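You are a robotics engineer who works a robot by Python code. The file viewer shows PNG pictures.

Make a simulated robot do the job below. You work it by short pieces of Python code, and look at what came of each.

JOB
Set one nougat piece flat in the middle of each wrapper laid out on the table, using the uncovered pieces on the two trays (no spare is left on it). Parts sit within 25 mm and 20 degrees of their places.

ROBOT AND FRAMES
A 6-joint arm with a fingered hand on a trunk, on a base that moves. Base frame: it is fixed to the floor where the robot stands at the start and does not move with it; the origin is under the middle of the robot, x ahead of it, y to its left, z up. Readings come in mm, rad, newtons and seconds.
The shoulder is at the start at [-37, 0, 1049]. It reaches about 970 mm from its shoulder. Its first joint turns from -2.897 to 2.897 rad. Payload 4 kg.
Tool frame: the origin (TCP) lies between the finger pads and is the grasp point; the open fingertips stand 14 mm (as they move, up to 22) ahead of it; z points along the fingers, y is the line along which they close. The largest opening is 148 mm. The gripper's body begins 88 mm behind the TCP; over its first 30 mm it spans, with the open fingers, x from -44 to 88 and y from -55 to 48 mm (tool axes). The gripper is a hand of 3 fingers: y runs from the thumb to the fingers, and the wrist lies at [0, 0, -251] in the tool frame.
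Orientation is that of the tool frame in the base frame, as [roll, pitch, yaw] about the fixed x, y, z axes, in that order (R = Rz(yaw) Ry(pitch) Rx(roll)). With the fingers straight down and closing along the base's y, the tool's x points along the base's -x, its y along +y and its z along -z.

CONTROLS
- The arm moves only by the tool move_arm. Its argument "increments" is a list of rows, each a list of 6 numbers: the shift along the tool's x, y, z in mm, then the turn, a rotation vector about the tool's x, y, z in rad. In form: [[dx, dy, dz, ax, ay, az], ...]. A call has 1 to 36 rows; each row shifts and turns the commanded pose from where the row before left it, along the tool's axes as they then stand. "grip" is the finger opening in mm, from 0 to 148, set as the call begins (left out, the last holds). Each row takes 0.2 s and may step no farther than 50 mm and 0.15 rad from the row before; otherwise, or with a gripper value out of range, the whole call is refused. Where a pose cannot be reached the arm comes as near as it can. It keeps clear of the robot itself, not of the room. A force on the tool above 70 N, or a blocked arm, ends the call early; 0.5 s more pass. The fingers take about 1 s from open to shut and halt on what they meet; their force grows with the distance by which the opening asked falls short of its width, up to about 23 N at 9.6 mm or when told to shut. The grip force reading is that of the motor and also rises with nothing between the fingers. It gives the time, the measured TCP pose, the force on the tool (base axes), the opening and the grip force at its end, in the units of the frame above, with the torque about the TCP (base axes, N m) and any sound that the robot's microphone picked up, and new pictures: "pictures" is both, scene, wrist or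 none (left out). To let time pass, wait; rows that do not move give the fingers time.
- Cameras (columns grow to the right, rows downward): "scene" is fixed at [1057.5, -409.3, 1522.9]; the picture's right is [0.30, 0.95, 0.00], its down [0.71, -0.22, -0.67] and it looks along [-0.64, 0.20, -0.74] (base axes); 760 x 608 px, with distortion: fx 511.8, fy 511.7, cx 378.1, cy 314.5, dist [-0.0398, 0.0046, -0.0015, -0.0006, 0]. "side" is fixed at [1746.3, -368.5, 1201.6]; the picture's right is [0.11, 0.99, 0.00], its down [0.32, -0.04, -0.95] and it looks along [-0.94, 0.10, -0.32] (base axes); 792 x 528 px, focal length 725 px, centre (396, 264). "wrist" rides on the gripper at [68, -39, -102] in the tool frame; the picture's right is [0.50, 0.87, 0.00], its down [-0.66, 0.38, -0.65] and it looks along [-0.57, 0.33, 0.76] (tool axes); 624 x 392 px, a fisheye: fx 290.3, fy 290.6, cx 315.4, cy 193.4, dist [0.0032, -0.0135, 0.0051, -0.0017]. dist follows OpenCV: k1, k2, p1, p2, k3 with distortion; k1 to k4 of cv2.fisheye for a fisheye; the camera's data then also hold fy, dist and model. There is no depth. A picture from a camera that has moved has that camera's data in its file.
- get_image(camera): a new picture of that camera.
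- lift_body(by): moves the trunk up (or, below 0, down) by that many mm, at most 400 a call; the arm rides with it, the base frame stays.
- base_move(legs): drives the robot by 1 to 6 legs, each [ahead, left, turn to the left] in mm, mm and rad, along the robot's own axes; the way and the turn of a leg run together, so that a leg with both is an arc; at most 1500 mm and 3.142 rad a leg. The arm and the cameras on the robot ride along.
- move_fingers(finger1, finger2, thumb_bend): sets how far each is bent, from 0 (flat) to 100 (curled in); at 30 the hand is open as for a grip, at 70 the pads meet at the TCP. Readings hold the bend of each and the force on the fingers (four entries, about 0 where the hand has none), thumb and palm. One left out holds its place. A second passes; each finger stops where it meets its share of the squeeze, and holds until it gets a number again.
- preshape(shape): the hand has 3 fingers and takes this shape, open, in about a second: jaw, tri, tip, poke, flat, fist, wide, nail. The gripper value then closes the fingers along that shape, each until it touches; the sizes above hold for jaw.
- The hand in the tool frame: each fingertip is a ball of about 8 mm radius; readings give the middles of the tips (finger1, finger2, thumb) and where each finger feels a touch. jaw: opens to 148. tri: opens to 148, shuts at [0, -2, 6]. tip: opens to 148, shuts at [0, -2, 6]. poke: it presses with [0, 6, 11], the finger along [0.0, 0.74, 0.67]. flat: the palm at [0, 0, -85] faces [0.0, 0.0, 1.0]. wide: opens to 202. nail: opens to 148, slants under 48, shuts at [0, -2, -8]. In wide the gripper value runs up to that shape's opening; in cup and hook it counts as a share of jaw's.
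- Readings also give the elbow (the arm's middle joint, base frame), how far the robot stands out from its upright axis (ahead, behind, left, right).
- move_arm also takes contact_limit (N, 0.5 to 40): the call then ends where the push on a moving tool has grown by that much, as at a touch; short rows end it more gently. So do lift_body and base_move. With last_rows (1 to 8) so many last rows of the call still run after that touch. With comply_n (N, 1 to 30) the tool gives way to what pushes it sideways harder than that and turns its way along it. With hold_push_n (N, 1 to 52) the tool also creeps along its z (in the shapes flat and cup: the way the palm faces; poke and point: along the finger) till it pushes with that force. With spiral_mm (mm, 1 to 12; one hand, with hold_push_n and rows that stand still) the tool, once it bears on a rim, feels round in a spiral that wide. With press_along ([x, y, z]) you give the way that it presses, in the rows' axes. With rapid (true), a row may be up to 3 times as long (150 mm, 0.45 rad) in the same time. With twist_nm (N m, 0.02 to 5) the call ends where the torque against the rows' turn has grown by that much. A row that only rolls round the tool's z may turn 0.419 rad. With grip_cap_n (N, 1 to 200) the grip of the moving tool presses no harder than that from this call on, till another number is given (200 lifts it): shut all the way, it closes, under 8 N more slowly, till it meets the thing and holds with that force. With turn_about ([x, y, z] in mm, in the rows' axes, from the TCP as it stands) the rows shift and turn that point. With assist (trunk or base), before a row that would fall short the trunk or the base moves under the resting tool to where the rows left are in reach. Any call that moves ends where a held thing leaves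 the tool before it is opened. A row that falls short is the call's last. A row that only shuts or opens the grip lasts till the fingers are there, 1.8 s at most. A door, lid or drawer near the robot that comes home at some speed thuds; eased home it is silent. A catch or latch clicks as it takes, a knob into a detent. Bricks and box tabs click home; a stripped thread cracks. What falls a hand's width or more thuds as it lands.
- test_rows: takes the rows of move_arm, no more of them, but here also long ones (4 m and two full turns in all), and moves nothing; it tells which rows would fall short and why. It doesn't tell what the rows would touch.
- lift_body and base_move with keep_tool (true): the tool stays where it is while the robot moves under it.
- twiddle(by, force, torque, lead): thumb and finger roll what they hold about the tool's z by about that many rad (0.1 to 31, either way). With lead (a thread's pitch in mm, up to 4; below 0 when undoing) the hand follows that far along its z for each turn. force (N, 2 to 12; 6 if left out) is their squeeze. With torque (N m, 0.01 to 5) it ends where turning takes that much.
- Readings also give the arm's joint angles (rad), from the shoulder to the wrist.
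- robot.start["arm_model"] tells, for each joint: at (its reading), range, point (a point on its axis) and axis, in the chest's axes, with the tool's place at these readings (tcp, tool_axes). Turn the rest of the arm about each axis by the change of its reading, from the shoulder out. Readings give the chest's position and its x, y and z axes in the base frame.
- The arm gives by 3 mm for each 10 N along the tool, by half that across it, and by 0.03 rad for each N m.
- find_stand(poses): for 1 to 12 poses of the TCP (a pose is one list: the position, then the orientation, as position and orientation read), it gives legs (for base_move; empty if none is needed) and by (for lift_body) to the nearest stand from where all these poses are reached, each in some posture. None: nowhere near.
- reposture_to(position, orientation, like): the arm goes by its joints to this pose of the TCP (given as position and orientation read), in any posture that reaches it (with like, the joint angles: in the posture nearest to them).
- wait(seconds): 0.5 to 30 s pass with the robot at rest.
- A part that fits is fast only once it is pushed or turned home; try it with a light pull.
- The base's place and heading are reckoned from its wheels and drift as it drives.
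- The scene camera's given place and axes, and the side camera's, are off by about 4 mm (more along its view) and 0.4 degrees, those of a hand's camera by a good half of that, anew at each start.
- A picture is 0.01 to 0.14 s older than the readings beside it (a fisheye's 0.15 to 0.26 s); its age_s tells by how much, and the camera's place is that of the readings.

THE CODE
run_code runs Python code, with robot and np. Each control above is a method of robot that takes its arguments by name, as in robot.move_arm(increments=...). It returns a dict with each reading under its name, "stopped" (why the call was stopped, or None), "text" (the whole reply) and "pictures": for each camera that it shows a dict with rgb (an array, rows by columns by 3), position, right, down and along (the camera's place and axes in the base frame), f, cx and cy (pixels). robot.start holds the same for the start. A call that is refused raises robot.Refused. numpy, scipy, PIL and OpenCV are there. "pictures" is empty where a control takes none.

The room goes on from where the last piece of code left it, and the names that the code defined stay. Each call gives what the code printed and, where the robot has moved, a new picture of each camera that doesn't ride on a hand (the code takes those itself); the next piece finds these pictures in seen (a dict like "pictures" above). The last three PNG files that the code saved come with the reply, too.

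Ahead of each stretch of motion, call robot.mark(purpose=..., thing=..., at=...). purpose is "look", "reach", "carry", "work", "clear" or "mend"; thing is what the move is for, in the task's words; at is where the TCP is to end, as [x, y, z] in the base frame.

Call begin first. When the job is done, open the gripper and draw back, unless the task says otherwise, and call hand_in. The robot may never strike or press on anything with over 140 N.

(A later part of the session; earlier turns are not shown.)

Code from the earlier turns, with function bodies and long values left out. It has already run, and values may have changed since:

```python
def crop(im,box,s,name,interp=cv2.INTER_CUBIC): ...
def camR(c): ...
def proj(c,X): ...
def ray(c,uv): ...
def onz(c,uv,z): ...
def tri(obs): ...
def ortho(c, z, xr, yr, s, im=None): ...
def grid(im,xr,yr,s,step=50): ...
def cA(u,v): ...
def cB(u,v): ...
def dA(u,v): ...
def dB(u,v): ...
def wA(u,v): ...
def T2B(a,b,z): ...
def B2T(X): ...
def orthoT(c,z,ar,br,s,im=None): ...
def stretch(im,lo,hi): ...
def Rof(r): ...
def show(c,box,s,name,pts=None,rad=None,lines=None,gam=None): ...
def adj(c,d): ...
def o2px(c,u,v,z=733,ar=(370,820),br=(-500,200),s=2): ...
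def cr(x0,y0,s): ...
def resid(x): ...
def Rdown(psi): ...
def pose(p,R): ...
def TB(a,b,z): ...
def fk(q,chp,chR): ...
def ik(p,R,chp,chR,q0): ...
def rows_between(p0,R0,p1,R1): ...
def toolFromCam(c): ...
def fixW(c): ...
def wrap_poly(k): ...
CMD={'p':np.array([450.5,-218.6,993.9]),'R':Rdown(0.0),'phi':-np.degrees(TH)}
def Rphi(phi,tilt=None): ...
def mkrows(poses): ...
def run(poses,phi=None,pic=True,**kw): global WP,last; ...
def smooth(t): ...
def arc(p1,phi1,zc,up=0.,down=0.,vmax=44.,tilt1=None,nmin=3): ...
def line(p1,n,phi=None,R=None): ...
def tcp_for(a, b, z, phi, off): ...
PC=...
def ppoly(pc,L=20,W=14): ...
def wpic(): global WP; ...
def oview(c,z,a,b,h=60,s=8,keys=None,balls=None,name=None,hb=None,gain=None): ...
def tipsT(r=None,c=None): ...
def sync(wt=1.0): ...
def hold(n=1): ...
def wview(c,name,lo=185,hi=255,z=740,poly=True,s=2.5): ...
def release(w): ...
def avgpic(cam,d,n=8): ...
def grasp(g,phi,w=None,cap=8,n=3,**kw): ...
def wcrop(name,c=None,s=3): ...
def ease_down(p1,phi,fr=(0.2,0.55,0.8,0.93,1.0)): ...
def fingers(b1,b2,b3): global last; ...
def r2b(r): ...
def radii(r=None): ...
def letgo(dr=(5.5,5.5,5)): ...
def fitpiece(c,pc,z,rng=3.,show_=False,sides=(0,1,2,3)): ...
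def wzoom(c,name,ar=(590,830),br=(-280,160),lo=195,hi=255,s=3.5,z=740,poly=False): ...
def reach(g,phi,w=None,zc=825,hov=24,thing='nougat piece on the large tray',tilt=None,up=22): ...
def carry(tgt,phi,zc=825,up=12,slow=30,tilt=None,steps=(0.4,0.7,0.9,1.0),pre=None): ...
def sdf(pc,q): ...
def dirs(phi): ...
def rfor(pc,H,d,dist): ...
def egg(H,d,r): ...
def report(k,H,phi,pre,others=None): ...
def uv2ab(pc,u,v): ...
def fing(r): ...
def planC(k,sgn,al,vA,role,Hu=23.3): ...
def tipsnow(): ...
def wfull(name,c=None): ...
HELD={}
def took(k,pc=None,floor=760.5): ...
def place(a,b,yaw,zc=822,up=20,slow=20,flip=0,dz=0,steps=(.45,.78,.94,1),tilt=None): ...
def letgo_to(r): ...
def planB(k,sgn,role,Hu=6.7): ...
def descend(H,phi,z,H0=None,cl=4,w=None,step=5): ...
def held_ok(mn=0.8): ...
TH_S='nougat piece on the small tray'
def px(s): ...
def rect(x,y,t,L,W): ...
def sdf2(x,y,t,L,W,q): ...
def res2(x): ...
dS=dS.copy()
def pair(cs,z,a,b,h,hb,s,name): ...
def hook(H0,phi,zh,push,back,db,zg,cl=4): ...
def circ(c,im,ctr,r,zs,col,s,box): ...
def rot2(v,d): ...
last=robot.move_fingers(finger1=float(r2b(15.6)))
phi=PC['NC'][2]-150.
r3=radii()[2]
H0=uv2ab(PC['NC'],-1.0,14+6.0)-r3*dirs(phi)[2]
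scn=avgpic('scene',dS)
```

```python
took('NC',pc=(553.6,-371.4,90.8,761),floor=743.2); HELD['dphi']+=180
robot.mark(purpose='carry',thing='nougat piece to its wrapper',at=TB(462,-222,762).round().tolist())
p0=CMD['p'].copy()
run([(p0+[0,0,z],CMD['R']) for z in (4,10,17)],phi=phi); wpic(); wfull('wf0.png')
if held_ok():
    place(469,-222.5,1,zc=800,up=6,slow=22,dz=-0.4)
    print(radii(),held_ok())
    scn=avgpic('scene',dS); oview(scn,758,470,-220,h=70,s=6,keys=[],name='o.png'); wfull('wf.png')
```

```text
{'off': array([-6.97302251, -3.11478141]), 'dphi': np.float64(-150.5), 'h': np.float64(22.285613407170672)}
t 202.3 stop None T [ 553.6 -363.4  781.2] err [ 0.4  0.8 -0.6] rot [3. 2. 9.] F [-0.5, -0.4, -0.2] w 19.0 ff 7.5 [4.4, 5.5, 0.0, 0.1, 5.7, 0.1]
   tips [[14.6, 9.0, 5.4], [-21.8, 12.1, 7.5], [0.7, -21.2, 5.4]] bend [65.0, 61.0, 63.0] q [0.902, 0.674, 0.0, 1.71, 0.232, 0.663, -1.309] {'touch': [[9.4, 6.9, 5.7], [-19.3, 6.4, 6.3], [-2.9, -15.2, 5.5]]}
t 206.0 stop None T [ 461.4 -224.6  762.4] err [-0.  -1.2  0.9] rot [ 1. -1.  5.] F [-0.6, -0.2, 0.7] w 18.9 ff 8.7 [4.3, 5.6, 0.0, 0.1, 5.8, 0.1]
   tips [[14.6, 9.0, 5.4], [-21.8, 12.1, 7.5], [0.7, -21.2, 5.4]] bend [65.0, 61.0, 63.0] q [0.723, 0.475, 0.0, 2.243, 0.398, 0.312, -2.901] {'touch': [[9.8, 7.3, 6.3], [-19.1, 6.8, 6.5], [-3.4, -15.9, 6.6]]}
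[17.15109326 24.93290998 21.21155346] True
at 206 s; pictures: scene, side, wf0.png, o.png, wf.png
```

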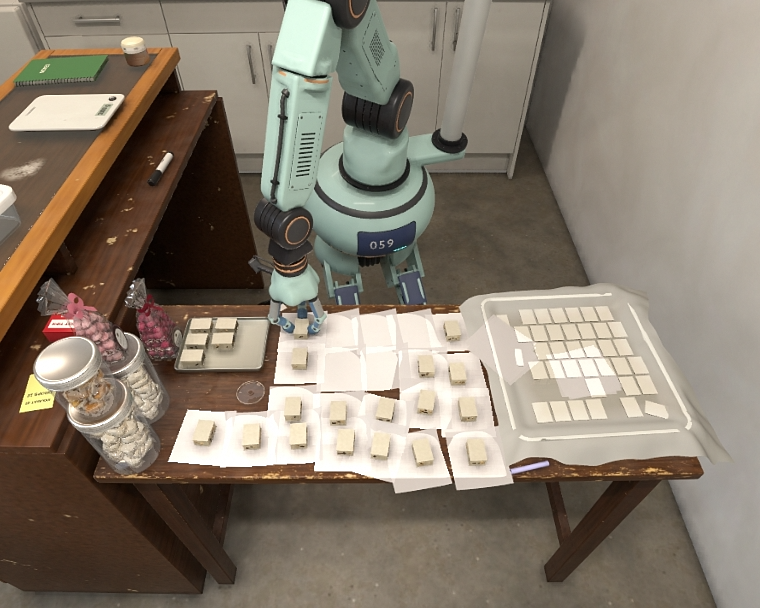

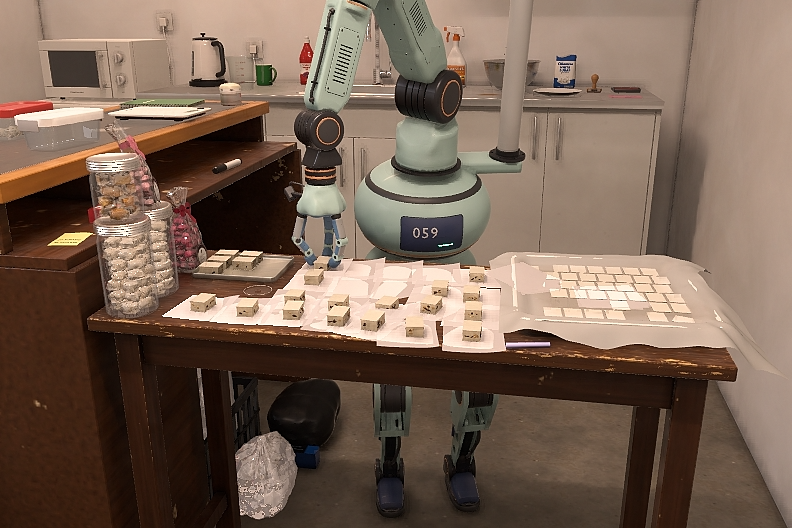

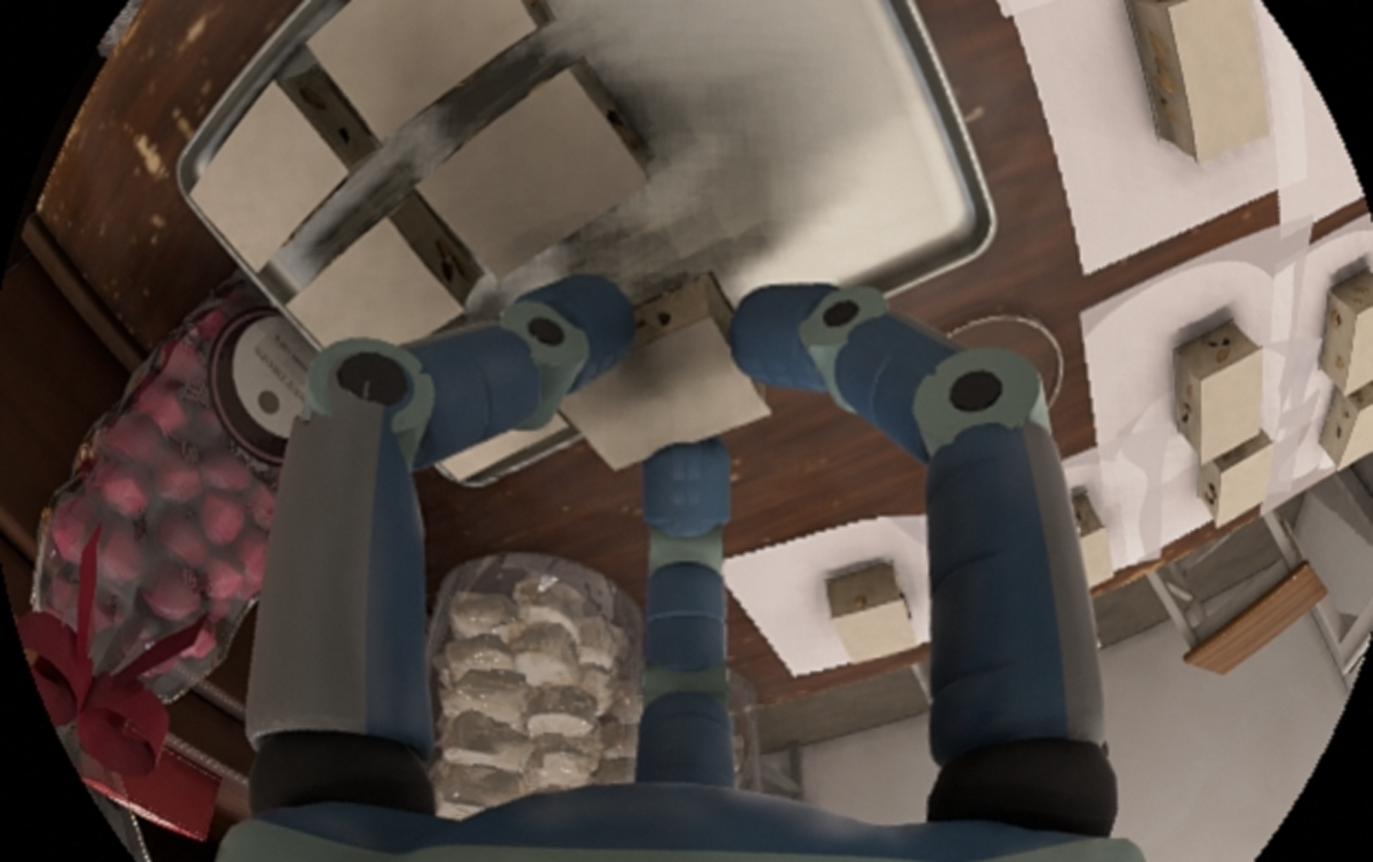

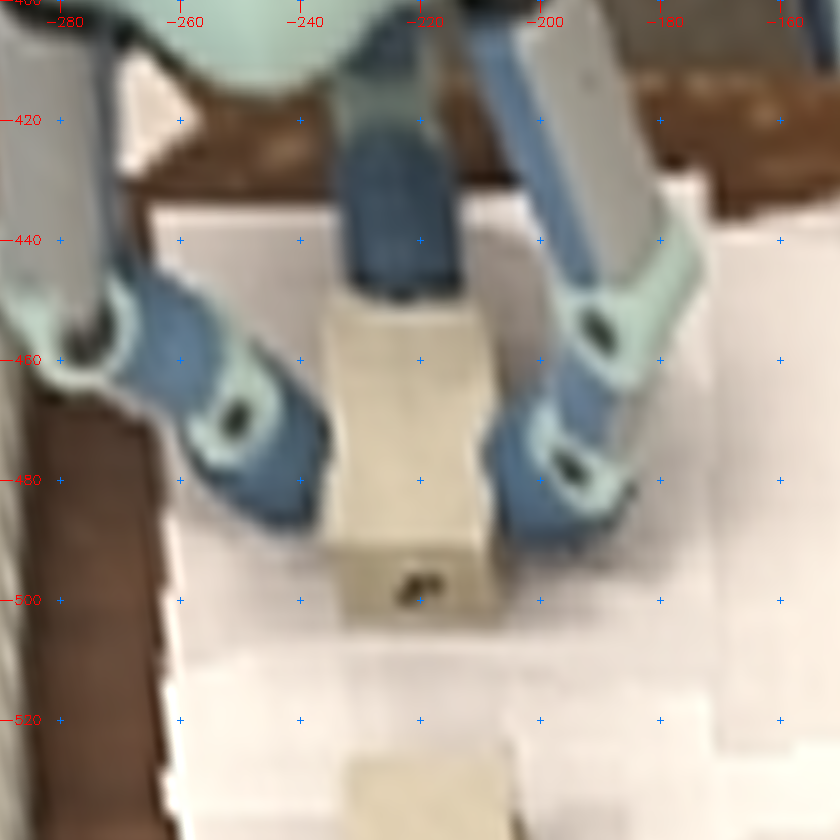

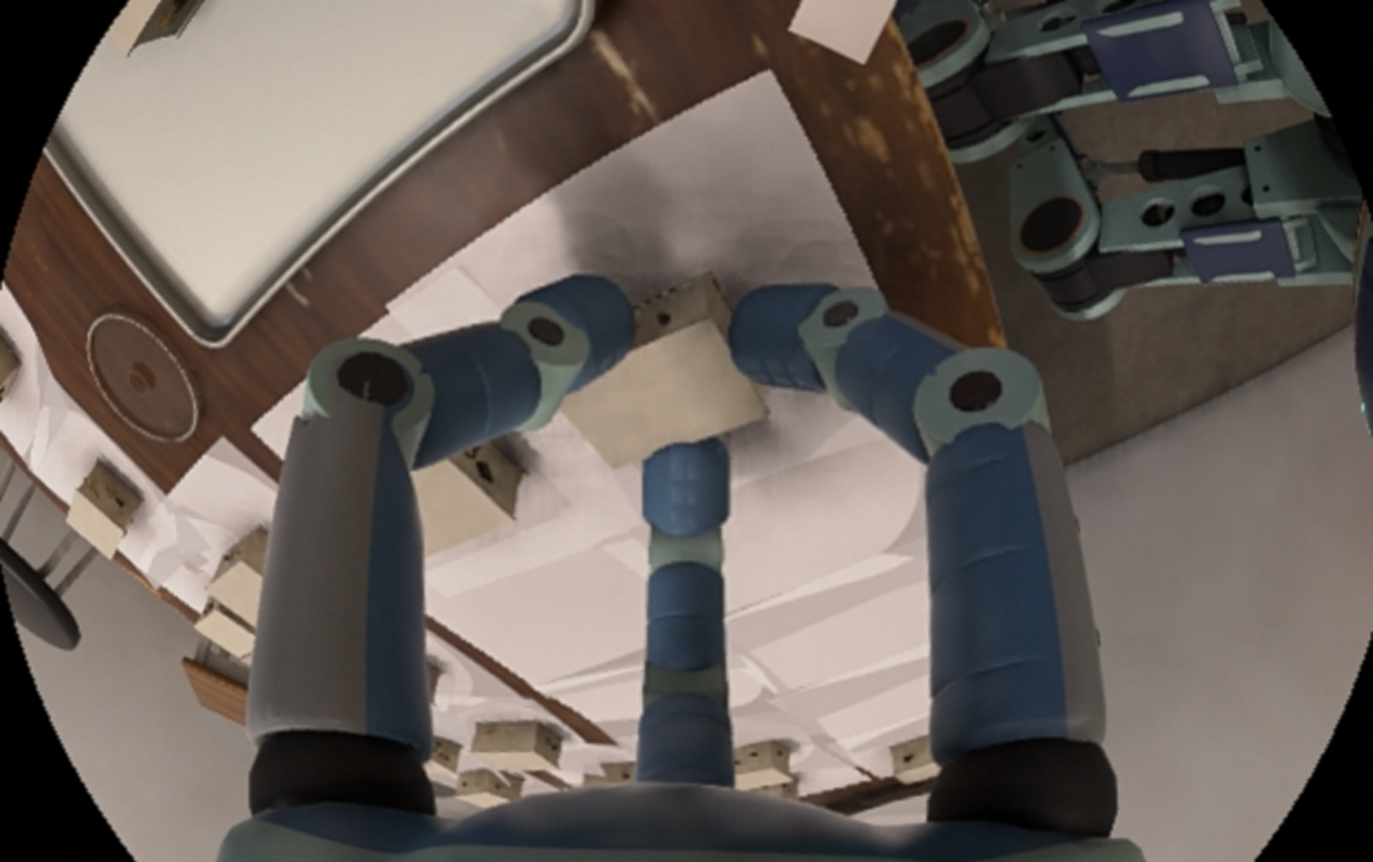

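```python
for k in PC:
    f_=fitpiece(scn,PC[k],761,rng=2.3); print(k,PC[k],f_); PC[k]=f_
oview(scn,761,508,-372,h=85,hb=100,s=6,name='o1.png')
letgo_to([22.8,28.3,25.4]); print(radii())
phi=PC['MC'][2]-150.5; r3=radii()[2]
H0=uv2ab(PC['MC'],-0.3,14+5.2)-r3*dirs(phi)[2]; print(H0,phi)
reach(TB(*H0,772.2),phi,zc=800,up=24,hov=12,thing=TH_S,tilt=(0,0))
print(radii(),B2T(toolFromCam(WP)[0]).round(1))
oview(fixW(WP),761,500,-375,h=60,s=7,balls=tipsT(c=WP),name='o.png')
scn=avgpic('scene',dS); wview(scn,'w.png',lo=150)
```

```text
FL (np.float64(465.8), np.float64(-424.4), np.float64(91.8), 761) (np.float64(466.0), np.float64(-424.4), np.float64(92.3), 761)
FC (np.float64(466.0), np.float64(-373.6), np.float64(89.3), 761) (np.float64(466.0), np.float64(-373.7), np.float64(89.3), 761)
ML (np.float64(505.6), np.float64(-423.8), np.float64(90.8), 761) (np.float64(505.8), np.float64(-423.8), np.float64(90.3), 761)
MC (np.float64(504.7), np.float64(-372.6), np.float64(91.8), 761) (np.float64(503.6), np.float64(-372.7), np.float64(93.3), 761)
NL (np.float64(545.7), np.float64(-423.4), np.float64(91.3), 761) (np.float64(545.7), np.float64(-423.4), np.float64(91.3), 761)
t 206.9 stop None T [ 462.4 -224.9  761.6] F [0.1, -0.2, -0.7] w 28.0 [0.0, 0.0, 0.1, 0.0, 0.0, 0.0] tips [[20.3, 12.0, 5.8], [-24.3, 12.8, 5.7], [0.1, -27.0, 6.7]] bend [62.0, 59.0, 60.0] None
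[23.58156059 27.46506872 27.00018518]
[ 507.14456028 -359.47850987] -57.2
t 210.1 stop None T [ 506.7 -359.2  785.5] err [-0.5  0.3  1.3] rot [1. 2. 5.] F [0.0, 0.6, 0.1] w 27.9 ff 0.0 [0.0, 0.1, 0.0, 0.1, 0.0, 0.1]
   tips [[20.3, 12.0, 5.8], [-24.3, 12.8, 5.7], [0.1, -27.0, 6.7]] bend [62.0, 59.0, 60.0] q [0.946, 0.602, 0.0, 1.873, 0.262, 0.579, -1.431] {}
[23.58156059 27.46506872 27.00018518] [ 504.7 -357.8  784.6]
at 210 s; pictures: scene, side, o1.png, o.png, w.png
```

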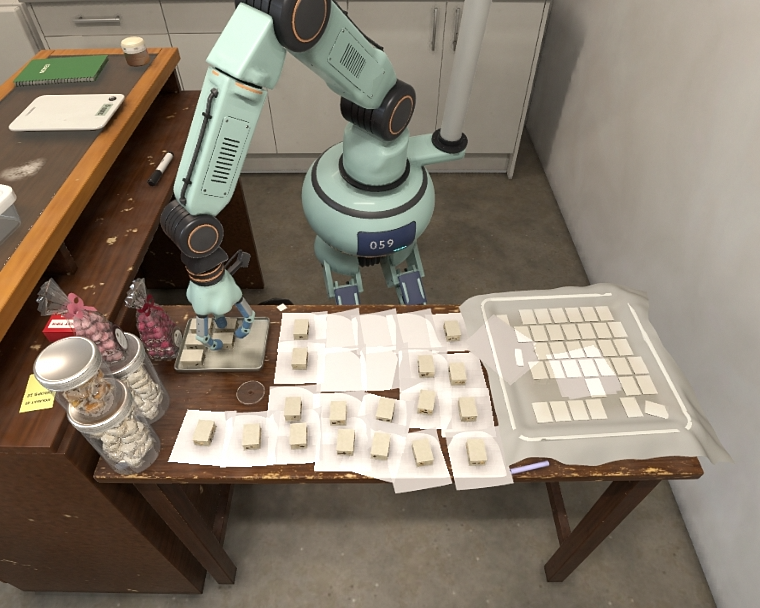

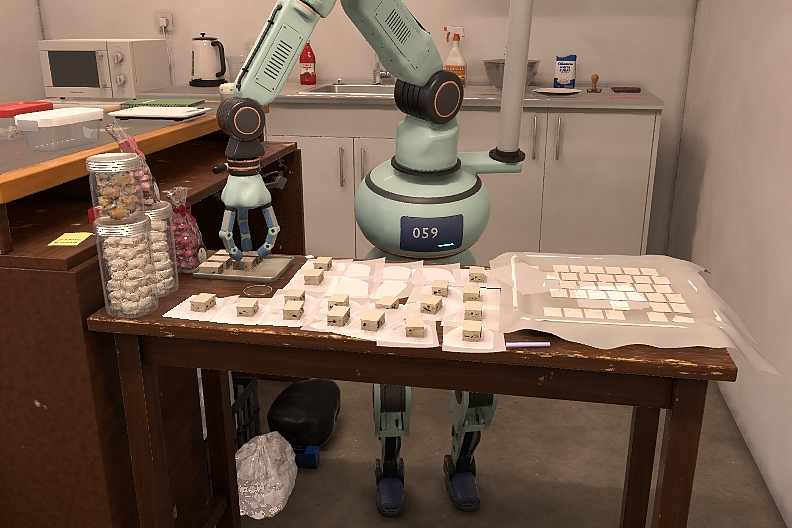

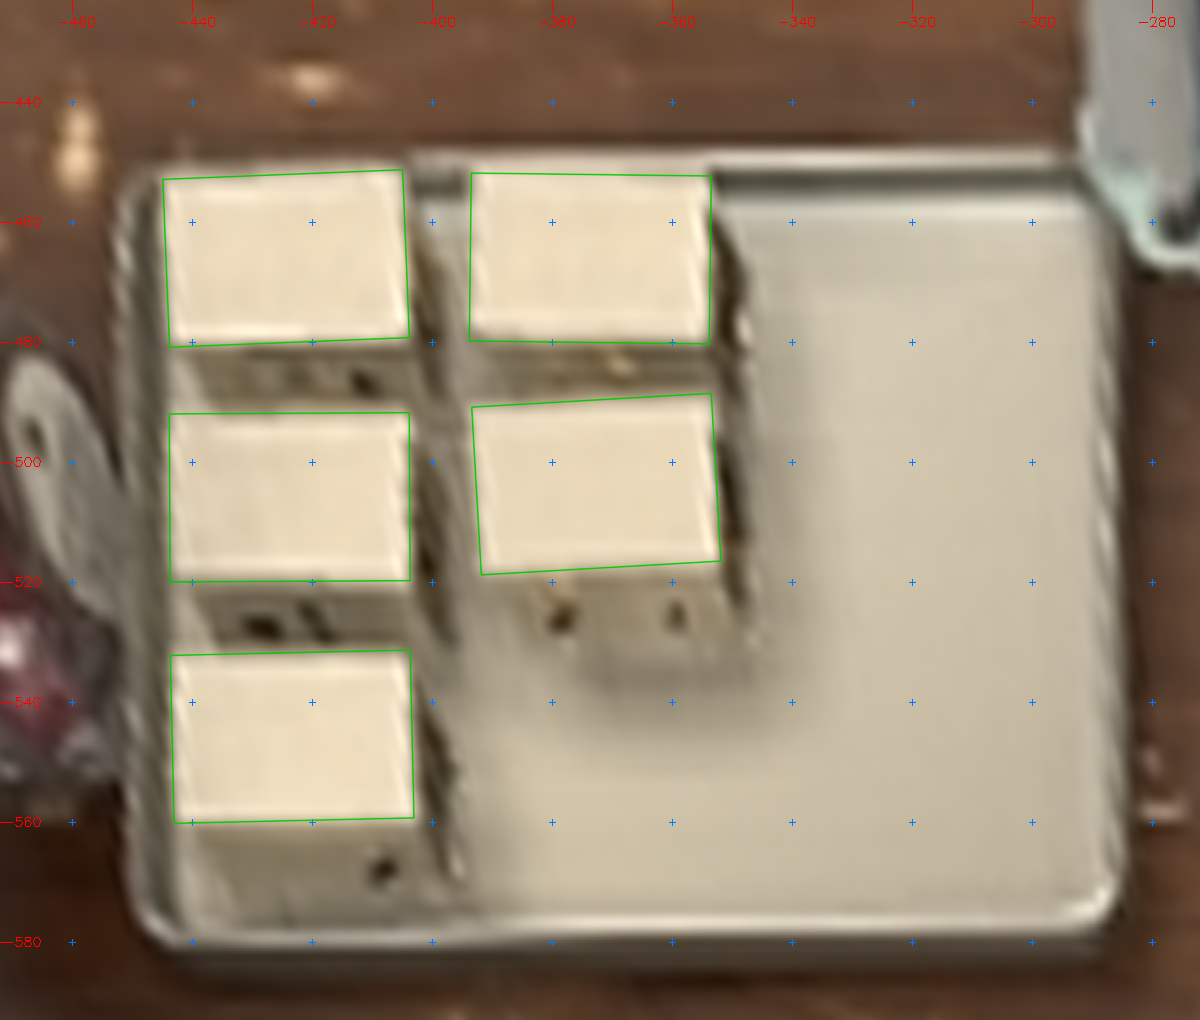

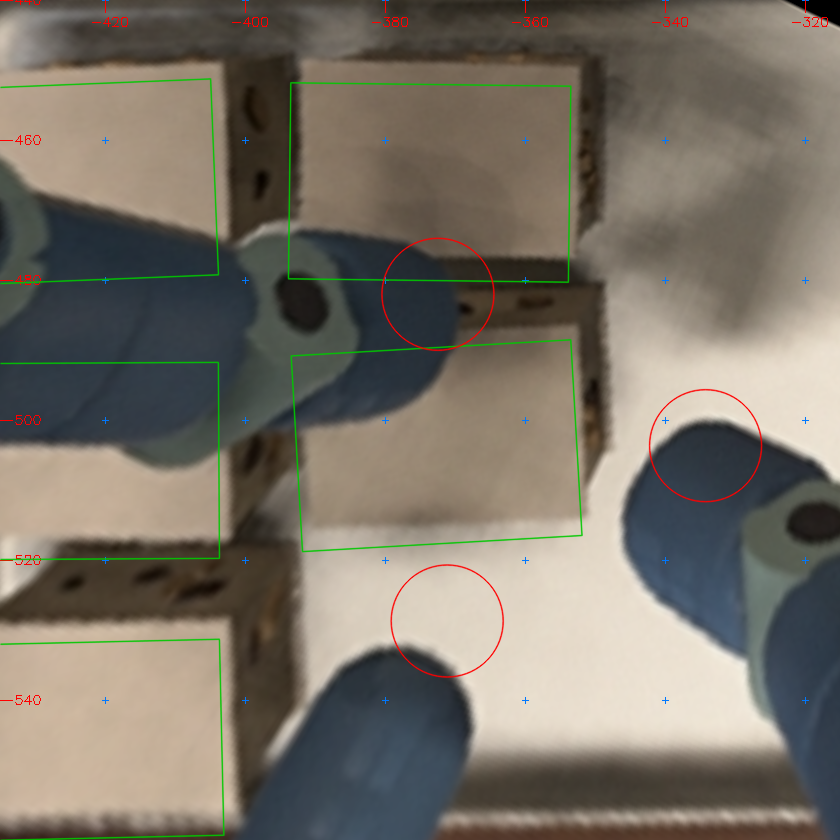

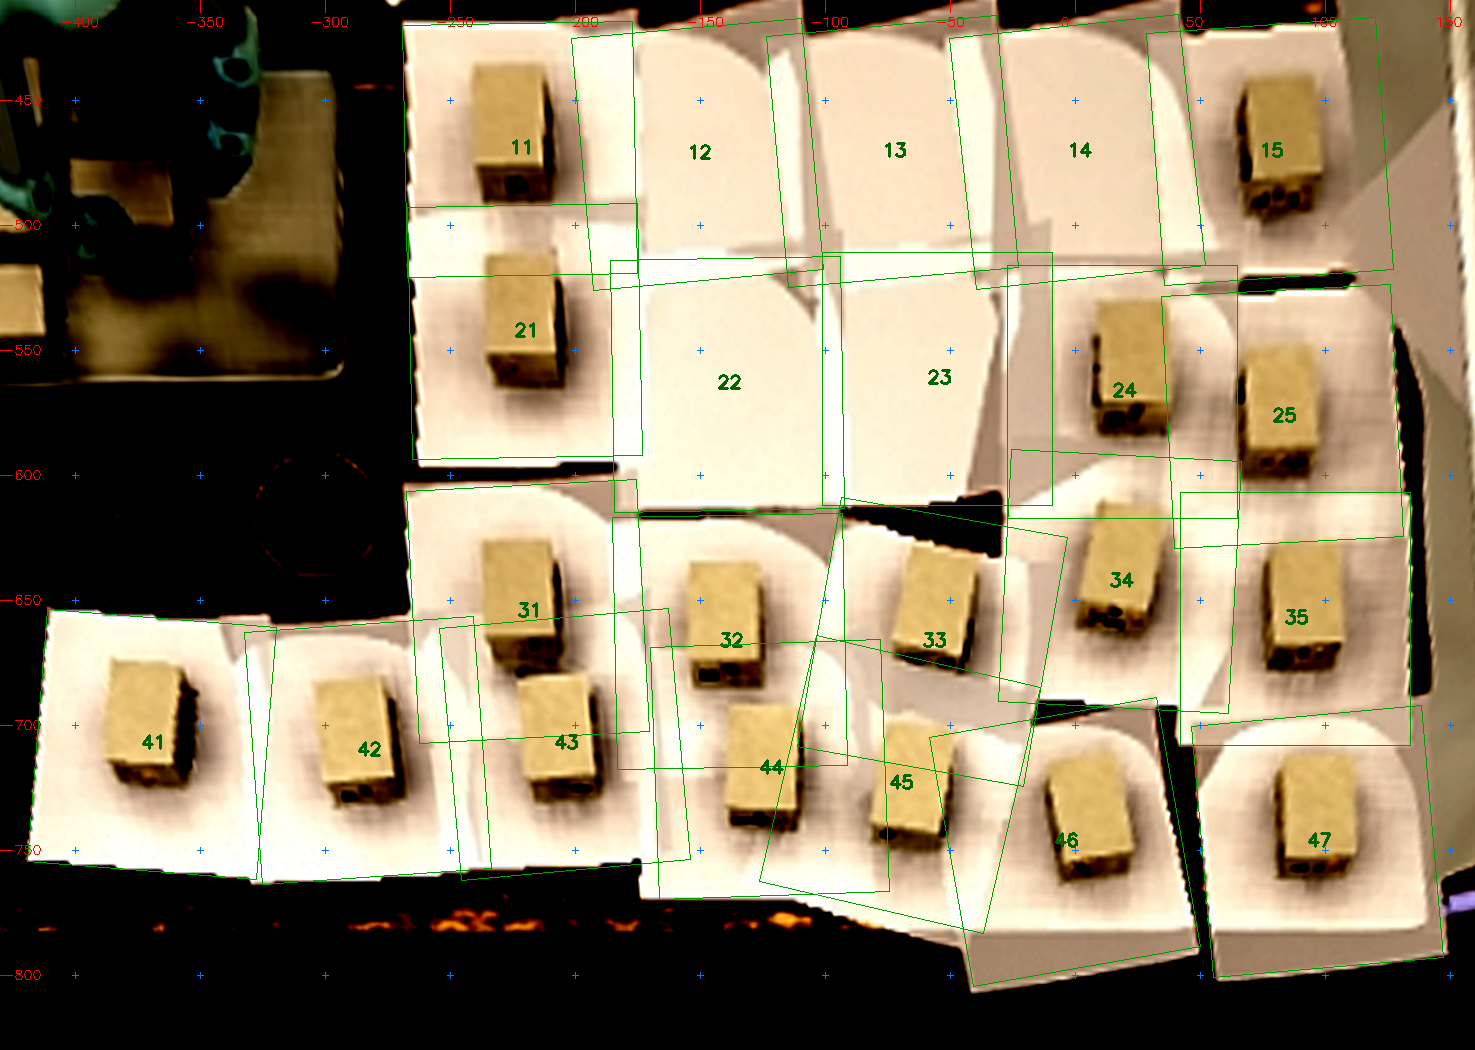

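```python
phi=-58.4
ok=hook(H0+[0.7,0.2],phi,772.4,12.5,3.2,-6.6,762.4)
oview(fixW(WP),761,512,-372,h=55,s=8,balls=tipsT(c=WP),name='o0.png')
f=np.array(last['finger forces'])
if ok and f.max()<2.5:
    fingers(*r2b([17.0,21.3,21.3])); print(radii(), held_ok())
    wpic(); oview(fixW(WP),761,512,-372,h=55,s=8,balls=tipsT(c=WP),name='o.png'); print(B2T(toolFromCam(WP)[0]).round(1))
```

```text
t 212.7 stop None T [ 517.9 -364.3  764.6] err [0.8 1.6 2.2] rot [-1.  3.  9.] F [-0.2, 0.7, -0.2] w 27.7 ff 0.0 [0.0, 0.0, 0.1, 0.0, 0.1, 0.0]
   tips [[20.3, 12.0, 5.8], [-24.3, 12.8, 5.7], [-0.5, -26.2, 6.0]] bend [62.0, 59.0, 60.0] q [0.935, 0.667, 0.0, 1.822, 0.267, 0.564, -1.41] {}
   r [23.6 27.5 26.2] cam [ 517.  -364.1  763.1]
t 213.7 stop None T [ 517.7 -364.1  765.1] F [-0.6, -0.4, 0.2] w 20.5 [3.9, 3.9, 0.0, 0.0, 3.5, 0.0] tips [[15.2, 8.8, 6.8], [-20.5, 11.7, 5.7], [0.3, -23.5, 6.8]] bend [64.0, 61.0, 63.0] [[10.1, 5.2, 6.9], [-16.8, 6.7, 5.6], [-2.1, -17.6, 7.6]]
[17.56359872 23.60381325 23.50191482] True
[ 516.8 -363.8  763.5]
at 214 s; pictures: scene, side, o0.png, o.png
```

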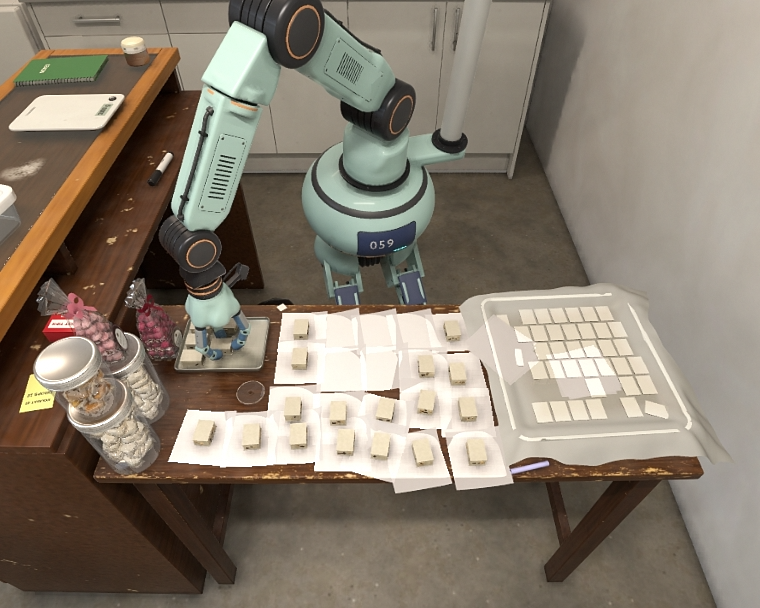

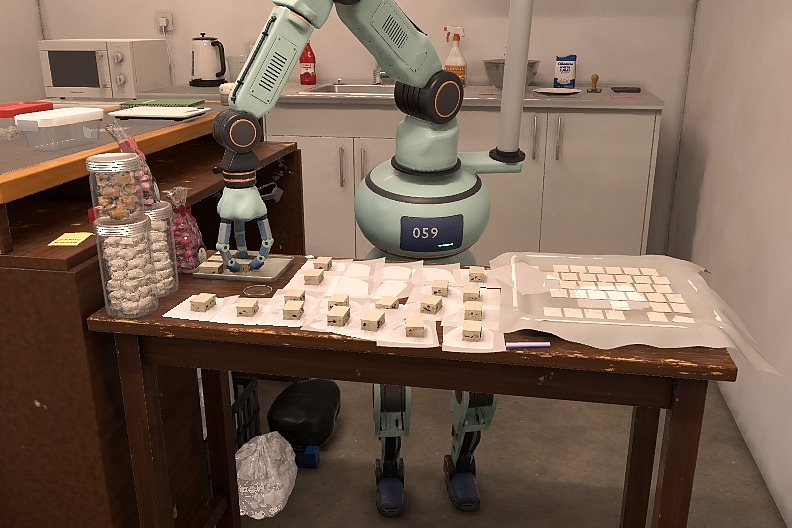

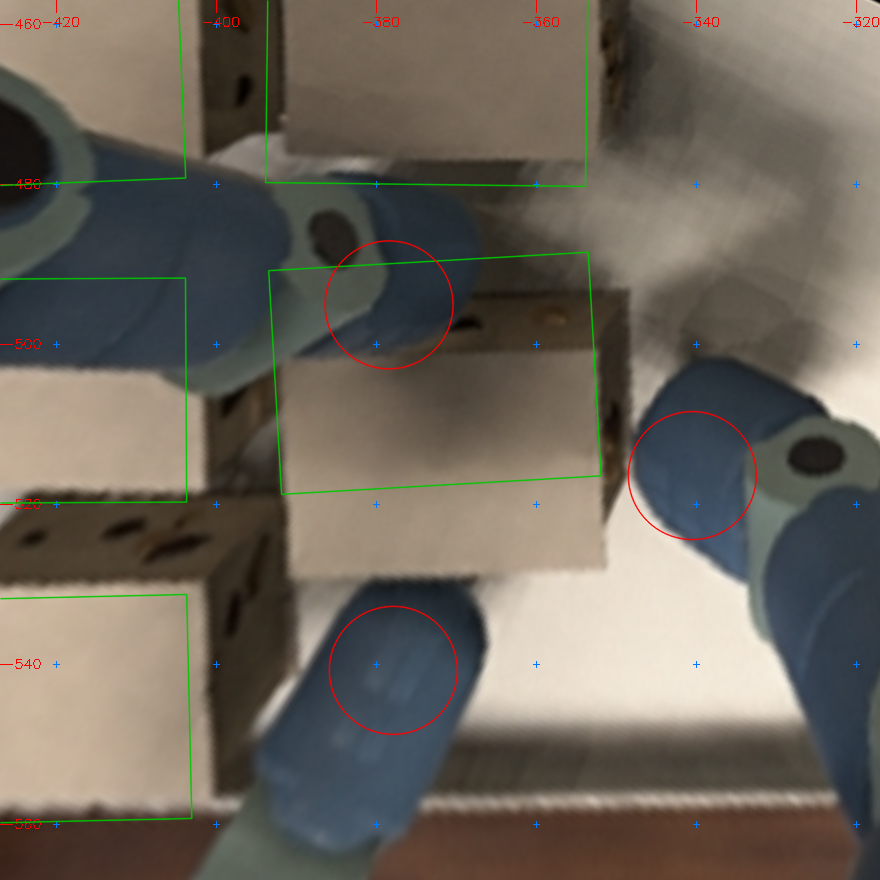

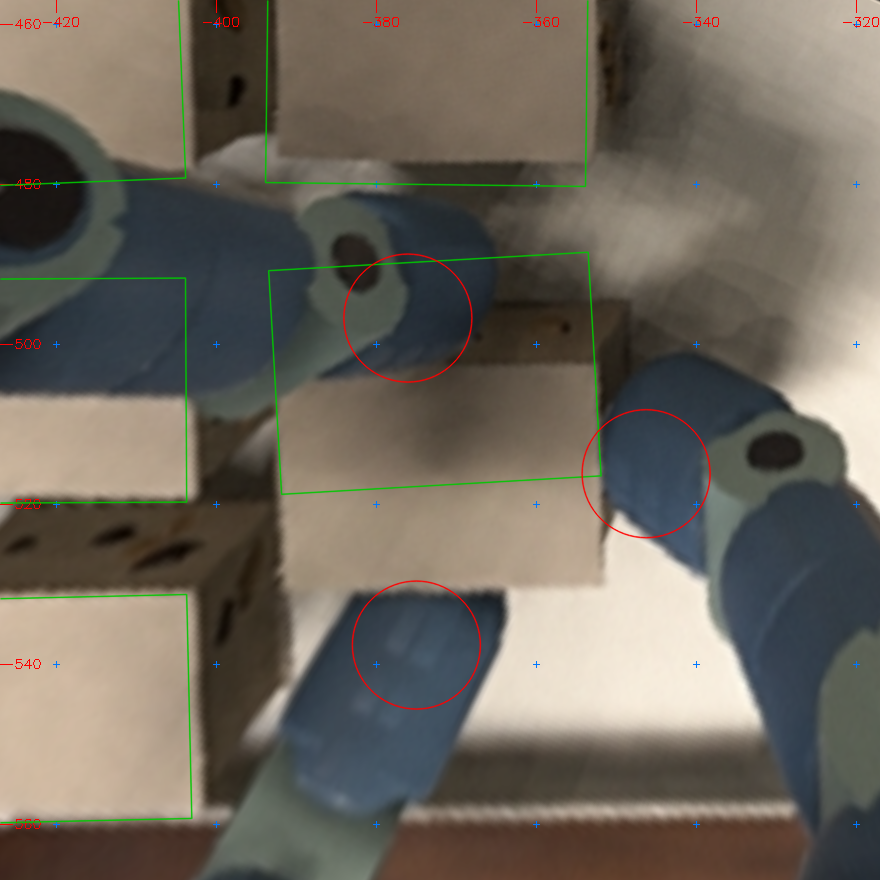

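```python
took('MC',pc=(517.1,-372.4,91,761),floor=743.2); HELD['dphi']+=180
place(563.5,-139.5,1,zc=802,up=22,slow=22,dz=-0.4)
print(radii(),held_ok())
scn=avgpic('scene',dS); oview(scn,758,560,-139,h=70,s=6,keys=[],name='o.png'); wfull('wf.png')
for k in PC:
    f_=fitpiece(scn,PC[k],761,rng=3); print(k,PC[k],f_); PC[k]=f_
oview(scn,761,508,-372,h=85,hb=100,s=6,name='o1.png')
```

```text
{'off': array([-6.58100959, -4.19702782]), 'dphi': -149.4, 'h': np.float64(20.478209058693892)}
t 217.8 stop None T [ 555.8 -138.8  760.4] err [0.1 0.6 0.7] rot [ 1. -1.  2.] F [-0.4, 0.2, -0.5] w 20.2 ff 5.9 [4.0, 4.0, 0.0, 0.1, 3.3, 0.0]
   tips [[14.5, 9.0, 5.7], [-20.5, 11.7, 5.7], [0.5, -23.4, 5.1]] bend [65.0, 61.0, 63.0] q [0.461, 0.538, 0.0, 2.018, 0.188, 0.435, -2.445] {'touch': [[10.3, 6.1, 5.7], [-17.8, 7.1, 5.5], [-3.4, -17.9, 5.2]]}
[17.06604817 23.60381325 23.40534127] True
FL (np.float64(466.0), np.float64(-424.4), np.float64(92.3), 761) (np.float64(466.0), np.float64(-424.4), np.float64(92.3), 761)
FC (np.float64(466.0), np.float64(-373.7), np.float64(89.3), 761) (np.float64(463.3), np.float64(-373.7), np.float64(90.3), 761)
ML (np.float64(505.8), np.float64(-423.8), np.float64(90.3), 761) (np.float64(505.8), np.float64(-424.1), np.float64(90.3), 761)
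NL (np.float64(545.7), np.float64(-423.4), np.float64(91.3), 761) (np.float64(545.7), np.float64(-423.4), np.float64(91.3), 761)
at 218 s; pictures: scene, side, o.png, wf.png, o1.png
```

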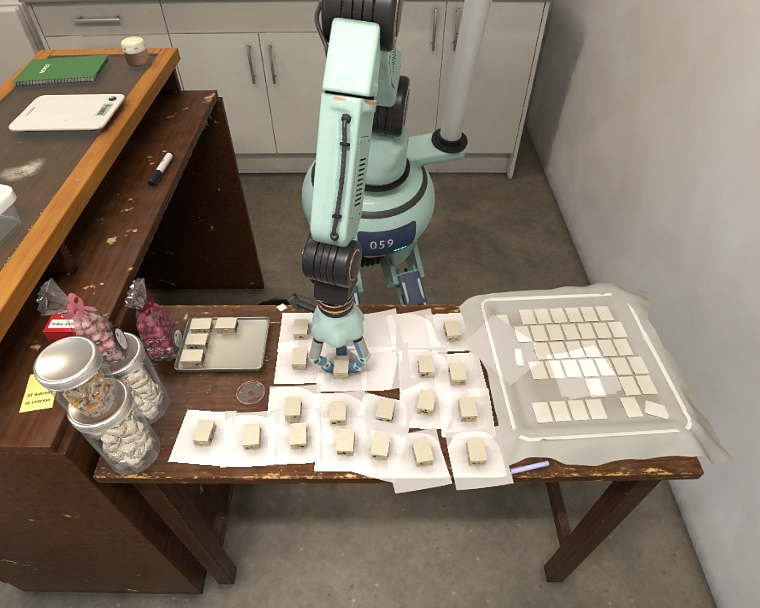

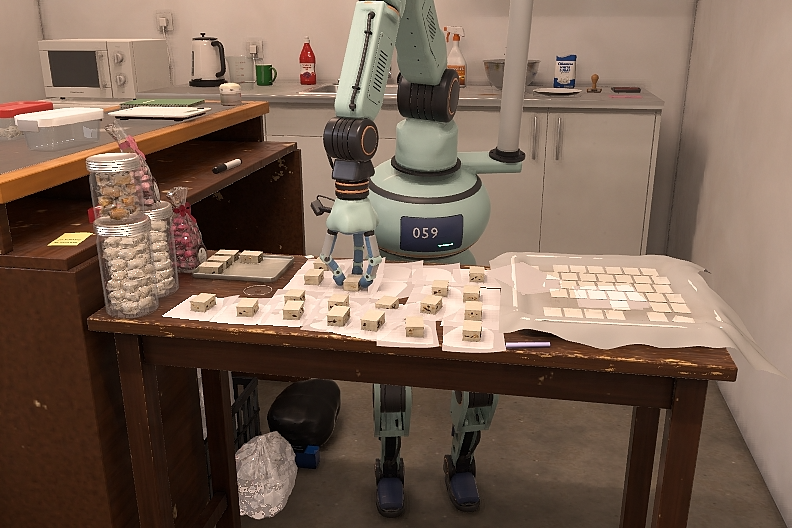

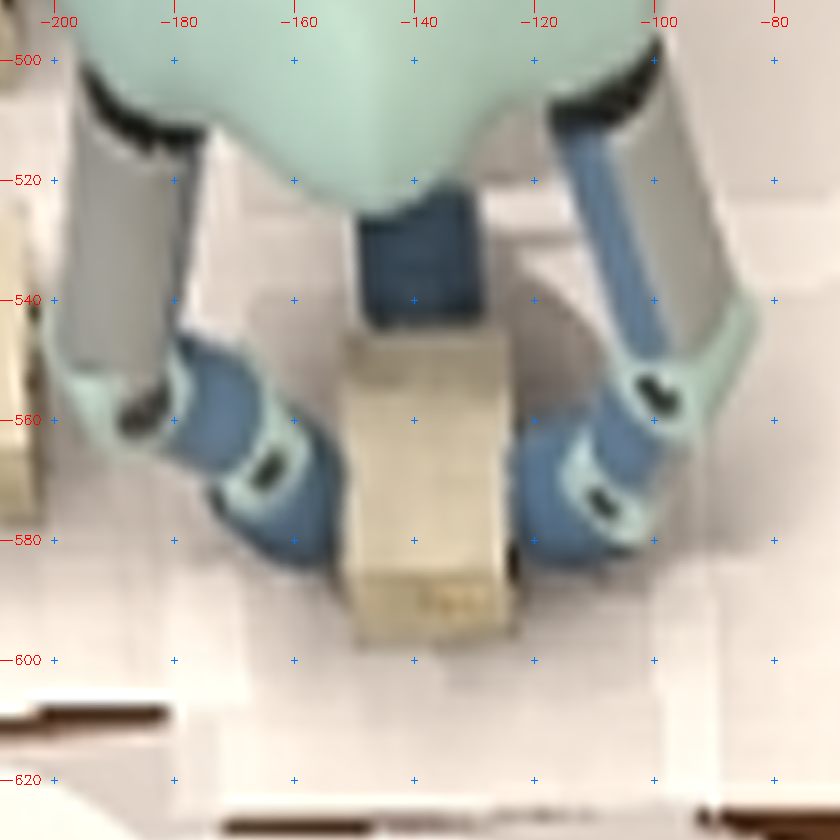

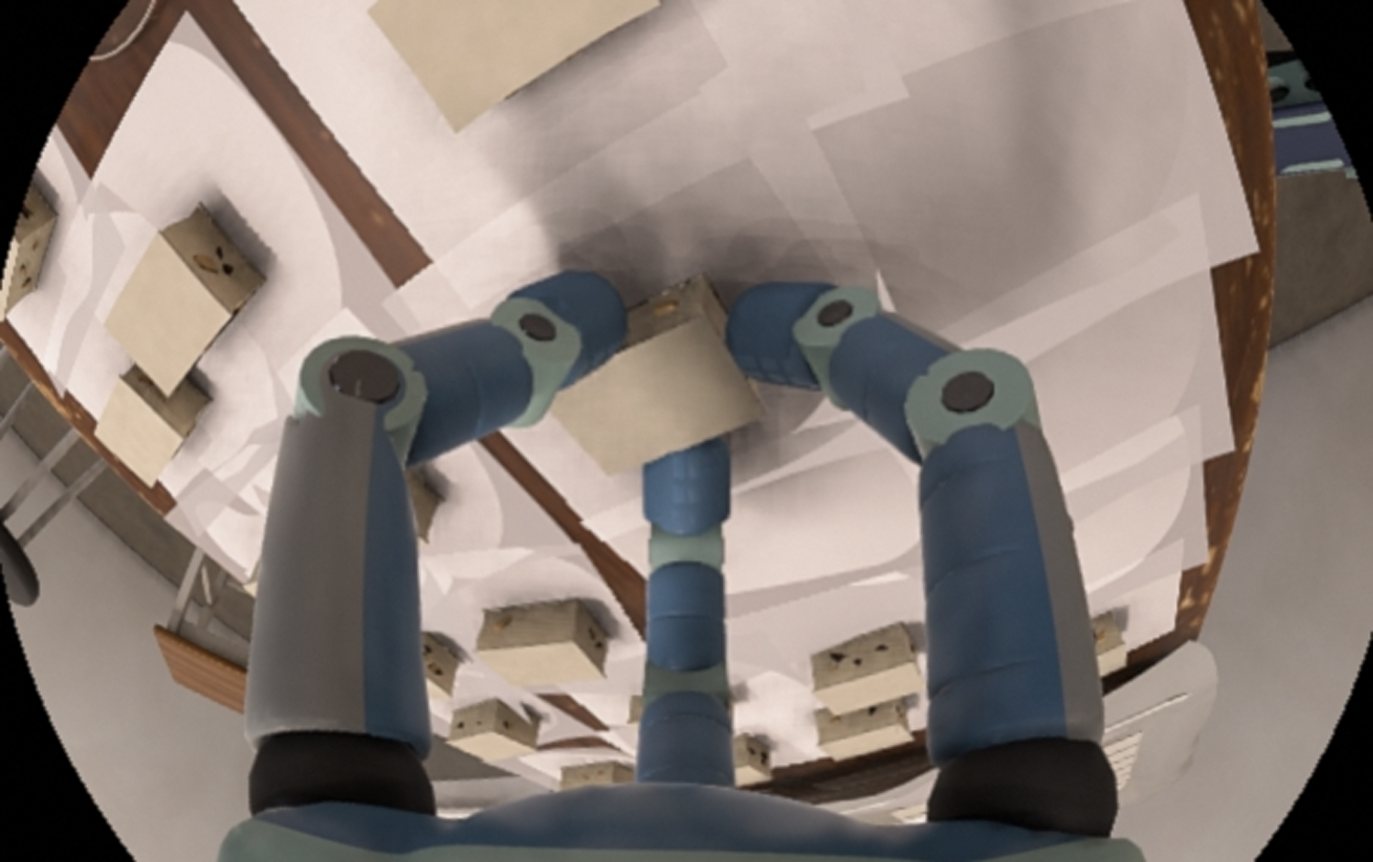

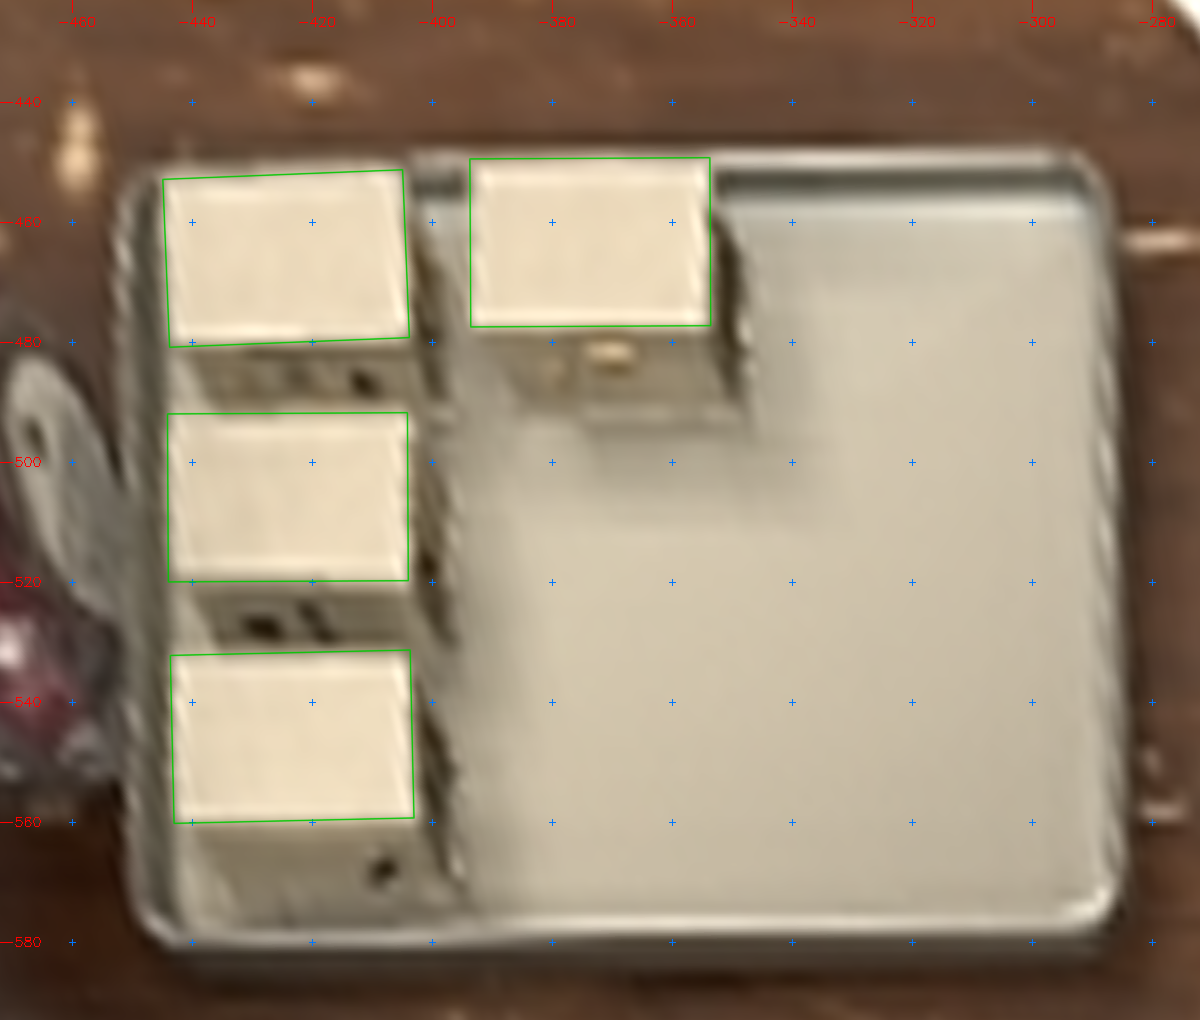

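```python
letgo_to([22.5,27.3,25.9]); print(radii())
phi=PC['FC'][2]-150.; r3=radii()[2]
H0=uv2ab(PC['FC'],-0.3,14+8+2.6)-r3*dirs(phi)[2]; print(H0,phi)
reach(TB(*H0,768.5),phi,zc=802,up=24,hov=16,thing=TH_S,tilt=(0,0))
print(radii(),B2T(toolFromCam(WP)[0]).round(1))
oview(fixW(WP),761,470,-375,h=60,s=7,balls=tipsT(c=WP),name='o.png')
scn=avgpic('scene',dS); wview(scn,'w.png',lo=150)
```

```text
t 218.7 stop None T [ 555.6 -138.7  760.6] F [0.8, 0.4, 0.2] w 28.6 [0.0, 0.1, 0.0, 0.0, 0.0, 0.1] tips [[20.4, 12.3, 6.2], [-24.9, 13.3, 6.5], [-0.2, -27.3, 6.0]] bend [62.0, 59.0, 59.0] None
[23.82120904 28.22941728 27.30073259]
[ 462.27323905 -360.35482686] -59.7
t 222.1 stop None T [ 463.1 -361.1  784.7] err [ 0.8 -0.7  0.2] rot [ 3. -2.  4.] F [-0.2, -0.7, -0.1] w 27.5 ff 0.0 [0.0, 0.0, 0.0, 0.0, 0.0, 0.0]
   tips [[20.1, 10.8, 6.3], [-24.9, 13.3, 6.5], [-0.2, -27.3, 6.0]] bend [62.0, 59.0, 59.0] q [1.009, 0.56, 0.0, 1.997, 0.323, 0.511, -1.513] {}
[22.81775624 28.22941728 27.30073259] [ 462.4 -360.9  783.5]
at 222 s; pictures: scene, side, o.png, w.png
```

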